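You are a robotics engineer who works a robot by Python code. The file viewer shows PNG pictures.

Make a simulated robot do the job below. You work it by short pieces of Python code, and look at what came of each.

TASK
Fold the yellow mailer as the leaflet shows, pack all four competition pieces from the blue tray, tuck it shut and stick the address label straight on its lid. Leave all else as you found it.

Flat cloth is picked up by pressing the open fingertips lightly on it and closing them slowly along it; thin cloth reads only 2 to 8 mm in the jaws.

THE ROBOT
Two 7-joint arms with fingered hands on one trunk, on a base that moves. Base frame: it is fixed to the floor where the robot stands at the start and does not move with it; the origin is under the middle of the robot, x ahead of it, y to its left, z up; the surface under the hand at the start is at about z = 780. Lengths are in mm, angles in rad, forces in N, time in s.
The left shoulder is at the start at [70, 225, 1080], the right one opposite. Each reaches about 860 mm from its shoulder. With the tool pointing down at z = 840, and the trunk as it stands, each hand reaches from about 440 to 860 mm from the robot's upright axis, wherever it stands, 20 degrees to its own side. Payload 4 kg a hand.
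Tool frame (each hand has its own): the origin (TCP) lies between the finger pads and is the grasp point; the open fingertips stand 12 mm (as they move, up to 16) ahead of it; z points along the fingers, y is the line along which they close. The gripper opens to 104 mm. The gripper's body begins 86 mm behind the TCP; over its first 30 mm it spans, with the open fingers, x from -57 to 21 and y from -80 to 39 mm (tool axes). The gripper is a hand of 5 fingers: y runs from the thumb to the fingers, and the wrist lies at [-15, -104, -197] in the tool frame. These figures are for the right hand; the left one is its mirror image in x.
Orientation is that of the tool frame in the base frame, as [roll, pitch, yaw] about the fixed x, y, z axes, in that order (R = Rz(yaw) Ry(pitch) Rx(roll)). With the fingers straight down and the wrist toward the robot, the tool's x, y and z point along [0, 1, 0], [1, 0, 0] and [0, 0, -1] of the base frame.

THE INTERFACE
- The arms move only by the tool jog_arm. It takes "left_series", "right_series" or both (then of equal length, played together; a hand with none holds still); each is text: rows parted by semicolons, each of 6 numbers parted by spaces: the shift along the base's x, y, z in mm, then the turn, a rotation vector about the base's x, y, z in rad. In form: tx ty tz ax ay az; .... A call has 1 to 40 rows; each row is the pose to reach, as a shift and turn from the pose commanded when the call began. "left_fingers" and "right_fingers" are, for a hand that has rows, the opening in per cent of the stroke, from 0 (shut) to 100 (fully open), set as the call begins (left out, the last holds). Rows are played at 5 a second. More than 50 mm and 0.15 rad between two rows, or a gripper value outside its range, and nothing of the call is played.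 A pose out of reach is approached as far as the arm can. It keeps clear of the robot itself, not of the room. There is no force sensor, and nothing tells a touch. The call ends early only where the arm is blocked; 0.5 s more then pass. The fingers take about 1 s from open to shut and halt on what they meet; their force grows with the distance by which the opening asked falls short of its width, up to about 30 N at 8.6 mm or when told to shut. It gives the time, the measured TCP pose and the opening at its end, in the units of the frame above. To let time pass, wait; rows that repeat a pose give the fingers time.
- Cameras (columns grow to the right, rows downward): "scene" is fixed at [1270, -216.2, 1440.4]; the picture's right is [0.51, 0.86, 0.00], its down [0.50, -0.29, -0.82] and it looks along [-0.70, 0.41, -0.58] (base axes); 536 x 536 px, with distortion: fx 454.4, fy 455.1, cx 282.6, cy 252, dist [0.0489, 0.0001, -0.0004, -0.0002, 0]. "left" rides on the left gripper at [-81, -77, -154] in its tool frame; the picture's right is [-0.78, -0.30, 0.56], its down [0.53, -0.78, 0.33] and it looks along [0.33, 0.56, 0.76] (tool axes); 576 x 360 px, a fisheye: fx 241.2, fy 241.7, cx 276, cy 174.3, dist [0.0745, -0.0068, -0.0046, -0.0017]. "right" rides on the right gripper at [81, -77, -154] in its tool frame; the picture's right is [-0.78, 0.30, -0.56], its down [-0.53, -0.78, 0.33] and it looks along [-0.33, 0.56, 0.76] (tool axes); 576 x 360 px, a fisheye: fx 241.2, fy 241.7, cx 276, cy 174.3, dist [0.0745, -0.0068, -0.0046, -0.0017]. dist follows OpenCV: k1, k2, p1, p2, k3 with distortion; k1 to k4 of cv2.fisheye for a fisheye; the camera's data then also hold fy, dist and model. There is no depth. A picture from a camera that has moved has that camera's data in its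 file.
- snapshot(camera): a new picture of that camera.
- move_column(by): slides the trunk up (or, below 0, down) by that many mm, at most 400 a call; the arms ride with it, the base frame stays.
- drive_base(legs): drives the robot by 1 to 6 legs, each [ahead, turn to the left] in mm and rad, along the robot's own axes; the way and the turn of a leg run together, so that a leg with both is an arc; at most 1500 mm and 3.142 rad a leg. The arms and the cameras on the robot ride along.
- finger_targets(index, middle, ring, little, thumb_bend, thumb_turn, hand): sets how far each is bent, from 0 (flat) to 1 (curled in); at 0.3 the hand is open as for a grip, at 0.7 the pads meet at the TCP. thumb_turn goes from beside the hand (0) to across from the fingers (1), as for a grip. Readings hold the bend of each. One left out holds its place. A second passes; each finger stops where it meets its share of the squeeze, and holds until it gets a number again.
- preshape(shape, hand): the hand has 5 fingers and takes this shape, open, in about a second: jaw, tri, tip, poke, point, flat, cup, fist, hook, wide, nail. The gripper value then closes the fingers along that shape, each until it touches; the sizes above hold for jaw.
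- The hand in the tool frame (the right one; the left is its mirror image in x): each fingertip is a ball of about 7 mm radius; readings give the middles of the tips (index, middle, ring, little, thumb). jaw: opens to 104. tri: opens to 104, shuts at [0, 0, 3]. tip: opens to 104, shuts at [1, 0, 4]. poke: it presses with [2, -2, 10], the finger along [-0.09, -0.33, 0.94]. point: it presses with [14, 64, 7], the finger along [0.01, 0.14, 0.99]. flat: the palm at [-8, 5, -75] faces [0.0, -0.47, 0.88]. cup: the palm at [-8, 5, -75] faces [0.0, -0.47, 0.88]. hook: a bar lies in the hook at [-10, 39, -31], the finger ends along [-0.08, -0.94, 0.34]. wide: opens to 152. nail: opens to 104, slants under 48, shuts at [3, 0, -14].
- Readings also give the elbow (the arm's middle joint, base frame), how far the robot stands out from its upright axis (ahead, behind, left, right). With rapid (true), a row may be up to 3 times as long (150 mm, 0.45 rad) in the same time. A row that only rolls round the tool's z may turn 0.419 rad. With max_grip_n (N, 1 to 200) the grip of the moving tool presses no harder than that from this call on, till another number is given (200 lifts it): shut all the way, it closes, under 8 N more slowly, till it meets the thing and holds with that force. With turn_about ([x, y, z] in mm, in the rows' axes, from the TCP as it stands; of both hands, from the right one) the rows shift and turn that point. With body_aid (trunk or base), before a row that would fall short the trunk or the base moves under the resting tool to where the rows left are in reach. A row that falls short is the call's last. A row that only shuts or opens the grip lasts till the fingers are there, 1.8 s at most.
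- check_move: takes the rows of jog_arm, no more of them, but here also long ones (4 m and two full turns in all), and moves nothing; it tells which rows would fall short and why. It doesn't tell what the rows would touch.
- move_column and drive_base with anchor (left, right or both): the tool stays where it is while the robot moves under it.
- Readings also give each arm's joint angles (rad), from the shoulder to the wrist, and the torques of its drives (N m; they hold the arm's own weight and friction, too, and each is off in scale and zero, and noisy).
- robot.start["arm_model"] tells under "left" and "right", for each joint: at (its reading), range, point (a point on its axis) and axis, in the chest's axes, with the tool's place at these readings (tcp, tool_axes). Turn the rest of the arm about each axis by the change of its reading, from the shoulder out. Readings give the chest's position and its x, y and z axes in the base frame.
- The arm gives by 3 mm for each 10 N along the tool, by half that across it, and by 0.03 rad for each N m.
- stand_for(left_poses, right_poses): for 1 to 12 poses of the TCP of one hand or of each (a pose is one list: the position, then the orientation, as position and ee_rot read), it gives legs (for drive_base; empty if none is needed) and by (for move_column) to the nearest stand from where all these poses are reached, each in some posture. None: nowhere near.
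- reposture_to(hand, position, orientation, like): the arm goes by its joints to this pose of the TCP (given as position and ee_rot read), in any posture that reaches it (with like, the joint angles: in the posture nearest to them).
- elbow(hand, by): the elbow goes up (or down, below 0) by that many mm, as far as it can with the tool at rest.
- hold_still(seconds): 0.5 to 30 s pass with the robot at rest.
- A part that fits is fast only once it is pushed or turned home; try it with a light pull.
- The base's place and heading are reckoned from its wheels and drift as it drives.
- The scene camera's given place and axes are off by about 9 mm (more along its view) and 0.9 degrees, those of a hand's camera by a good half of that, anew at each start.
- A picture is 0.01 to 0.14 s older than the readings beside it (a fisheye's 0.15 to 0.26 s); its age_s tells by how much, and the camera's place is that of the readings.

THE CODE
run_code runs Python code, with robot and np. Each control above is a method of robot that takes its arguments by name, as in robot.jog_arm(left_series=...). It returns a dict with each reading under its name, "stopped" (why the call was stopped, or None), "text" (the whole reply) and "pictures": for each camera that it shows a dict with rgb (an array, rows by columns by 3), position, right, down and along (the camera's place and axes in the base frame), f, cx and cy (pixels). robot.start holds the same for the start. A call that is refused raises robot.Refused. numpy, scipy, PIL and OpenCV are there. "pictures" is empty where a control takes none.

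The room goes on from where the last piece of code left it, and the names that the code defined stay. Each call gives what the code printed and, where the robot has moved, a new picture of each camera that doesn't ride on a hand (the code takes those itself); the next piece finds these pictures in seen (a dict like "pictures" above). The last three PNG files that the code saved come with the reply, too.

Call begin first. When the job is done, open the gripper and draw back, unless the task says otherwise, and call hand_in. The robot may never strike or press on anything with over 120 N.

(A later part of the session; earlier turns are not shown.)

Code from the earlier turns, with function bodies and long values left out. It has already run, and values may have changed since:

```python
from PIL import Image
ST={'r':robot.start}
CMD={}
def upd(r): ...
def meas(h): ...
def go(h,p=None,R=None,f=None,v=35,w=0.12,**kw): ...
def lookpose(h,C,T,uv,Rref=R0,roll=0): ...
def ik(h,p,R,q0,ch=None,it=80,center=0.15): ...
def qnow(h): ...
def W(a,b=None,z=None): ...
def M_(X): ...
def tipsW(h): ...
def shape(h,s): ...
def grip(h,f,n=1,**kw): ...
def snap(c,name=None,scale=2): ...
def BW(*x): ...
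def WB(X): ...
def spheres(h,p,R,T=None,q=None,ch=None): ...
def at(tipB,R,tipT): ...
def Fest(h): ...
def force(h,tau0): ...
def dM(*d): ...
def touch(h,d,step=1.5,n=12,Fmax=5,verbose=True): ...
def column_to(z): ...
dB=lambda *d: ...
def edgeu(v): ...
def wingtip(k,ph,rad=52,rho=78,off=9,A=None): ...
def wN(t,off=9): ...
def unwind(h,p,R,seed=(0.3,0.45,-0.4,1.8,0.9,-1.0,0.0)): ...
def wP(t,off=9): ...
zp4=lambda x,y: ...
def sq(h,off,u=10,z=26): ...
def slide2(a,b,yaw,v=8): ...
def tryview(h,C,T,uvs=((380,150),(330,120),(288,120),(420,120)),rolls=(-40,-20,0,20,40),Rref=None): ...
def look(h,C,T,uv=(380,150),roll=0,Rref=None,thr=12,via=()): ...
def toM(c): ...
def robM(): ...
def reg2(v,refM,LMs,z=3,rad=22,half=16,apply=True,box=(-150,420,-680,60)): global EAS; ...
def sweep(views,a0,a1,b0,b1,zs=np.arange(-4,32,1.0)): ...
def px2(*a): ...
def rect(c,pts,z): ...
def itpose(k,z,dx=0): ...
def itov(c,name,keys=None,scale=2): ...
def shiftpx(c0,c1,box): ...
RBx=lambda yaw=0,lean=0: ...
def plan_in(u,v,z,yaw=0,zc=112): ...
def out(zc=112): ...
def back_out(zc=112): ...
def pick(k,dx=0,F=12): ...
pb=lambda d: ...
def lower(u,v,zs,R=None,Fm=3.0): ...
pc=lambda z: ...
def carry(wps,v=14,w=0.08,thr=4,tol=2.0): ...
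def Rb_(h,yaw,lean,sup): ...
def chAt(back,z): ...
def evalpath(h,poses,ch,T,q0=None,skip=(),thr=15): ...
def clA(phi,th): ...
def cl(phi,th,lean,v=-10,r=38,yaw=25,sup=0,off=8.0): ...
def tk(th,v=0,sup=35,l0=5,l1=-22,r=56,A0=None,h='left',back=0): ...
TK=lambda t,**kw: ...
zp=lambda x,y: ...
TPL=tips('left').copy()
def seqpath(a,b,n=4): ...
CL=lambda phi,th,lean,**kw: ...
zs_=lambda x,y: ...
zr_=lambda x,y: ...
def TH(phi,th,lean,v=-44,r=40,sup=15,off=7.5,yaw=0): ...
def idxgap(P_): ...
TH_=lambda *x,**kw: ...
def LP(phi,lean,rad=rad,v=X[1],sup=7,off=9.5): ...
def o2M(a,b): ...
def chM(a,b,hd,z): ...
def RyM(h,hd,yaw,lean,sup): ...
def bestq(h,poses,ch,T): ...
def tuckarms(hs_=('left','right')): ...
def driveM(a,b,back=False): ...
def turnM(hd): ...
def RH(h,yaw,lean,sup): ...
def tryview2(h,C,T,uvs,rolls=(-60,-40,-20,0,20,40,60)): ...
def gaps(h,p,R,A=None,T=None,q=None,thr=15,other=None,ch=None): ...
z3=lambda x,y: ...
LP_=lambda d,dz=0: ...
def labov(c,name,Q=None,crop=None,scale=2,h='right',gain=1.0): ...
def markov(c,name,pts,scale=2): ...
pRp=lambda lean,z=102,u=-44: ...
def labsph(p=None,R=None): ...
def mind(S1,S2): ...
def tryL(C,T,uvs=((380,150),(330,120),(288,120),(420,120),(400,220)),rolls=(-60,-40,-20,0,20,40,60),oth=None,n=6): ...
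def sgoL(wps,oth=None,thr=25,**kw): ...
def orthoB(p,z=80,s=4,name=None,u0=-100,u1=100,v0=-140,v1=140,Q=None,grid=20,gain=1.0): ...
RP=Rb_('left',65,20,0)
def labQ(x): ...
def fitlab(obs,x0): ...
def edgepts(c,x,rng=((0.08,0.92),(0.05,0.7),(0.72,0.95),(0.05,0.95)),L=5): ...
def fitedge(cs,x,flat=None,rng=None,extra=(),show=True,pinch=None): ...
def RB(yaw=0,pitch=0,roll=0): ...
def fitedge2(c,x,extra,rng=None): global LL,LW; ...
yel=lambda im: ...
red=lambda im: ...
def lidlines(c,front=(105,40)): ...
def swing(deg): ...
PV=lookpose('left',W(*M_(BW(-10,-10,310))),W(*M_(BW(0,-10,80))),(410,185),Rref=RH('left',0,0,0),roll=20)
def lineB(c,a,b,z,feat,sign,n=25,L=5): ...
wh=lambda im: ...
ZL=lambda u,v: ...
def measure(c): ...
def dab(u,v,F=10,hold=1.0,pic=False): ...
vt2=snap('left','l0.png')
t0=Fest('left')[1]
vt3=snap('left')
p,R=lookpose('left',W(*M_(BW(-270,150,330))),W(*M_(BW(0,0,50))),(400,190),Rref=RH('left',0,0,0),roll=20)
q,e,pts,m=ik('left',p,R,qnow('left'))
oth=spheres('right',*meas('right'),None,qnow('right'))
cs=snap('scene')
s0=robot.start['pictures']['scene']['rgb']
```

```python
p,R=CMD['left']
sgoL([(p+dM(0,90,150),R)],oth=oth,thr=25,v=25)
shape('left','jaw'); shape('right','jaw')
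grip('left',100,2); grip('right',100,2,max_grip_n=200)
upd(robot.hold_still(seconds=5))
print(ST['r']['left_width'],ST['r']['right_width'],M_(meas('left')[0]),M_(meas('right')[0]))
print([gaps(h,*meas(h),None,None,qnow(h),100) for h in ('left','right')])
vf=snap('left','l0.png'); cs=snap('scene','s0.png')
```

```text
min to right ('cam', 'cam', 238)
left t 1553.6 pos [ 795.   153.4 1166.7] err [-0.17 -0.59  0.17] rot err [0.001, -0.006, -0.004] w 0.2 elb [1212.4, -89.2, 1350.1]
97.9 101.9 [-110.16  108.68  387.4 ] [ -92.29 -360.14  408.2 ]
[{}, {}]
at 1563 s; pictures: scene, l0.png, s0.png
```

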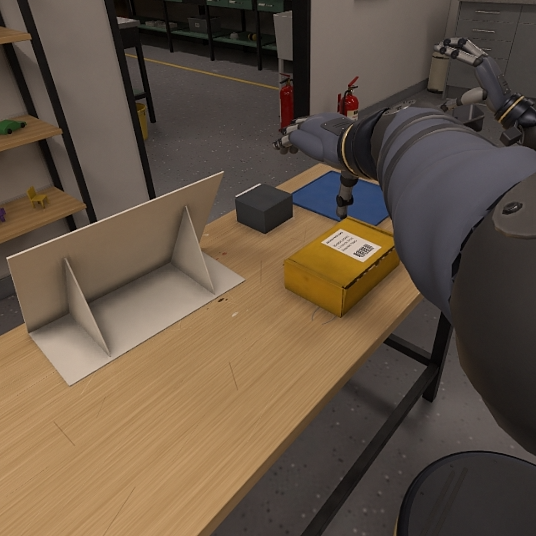

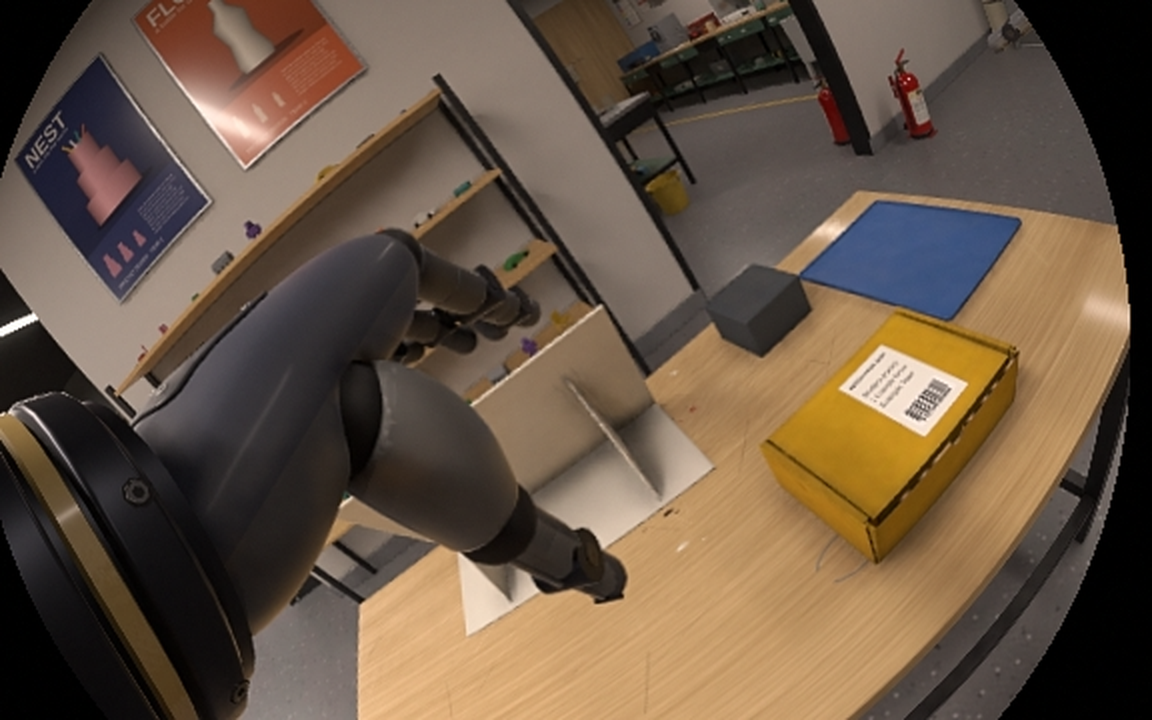

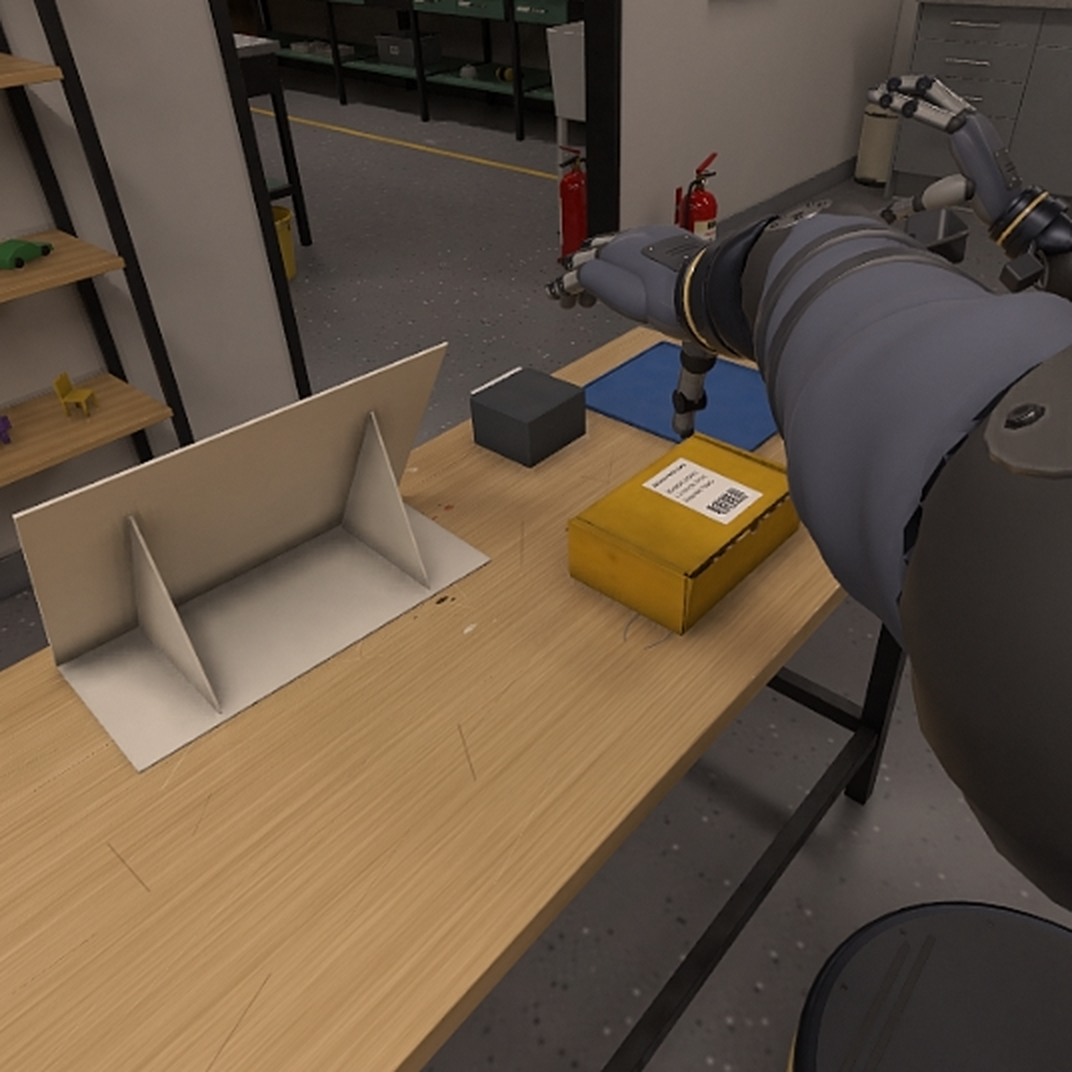

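Request:
hand_in()

```text
Handed in.
```

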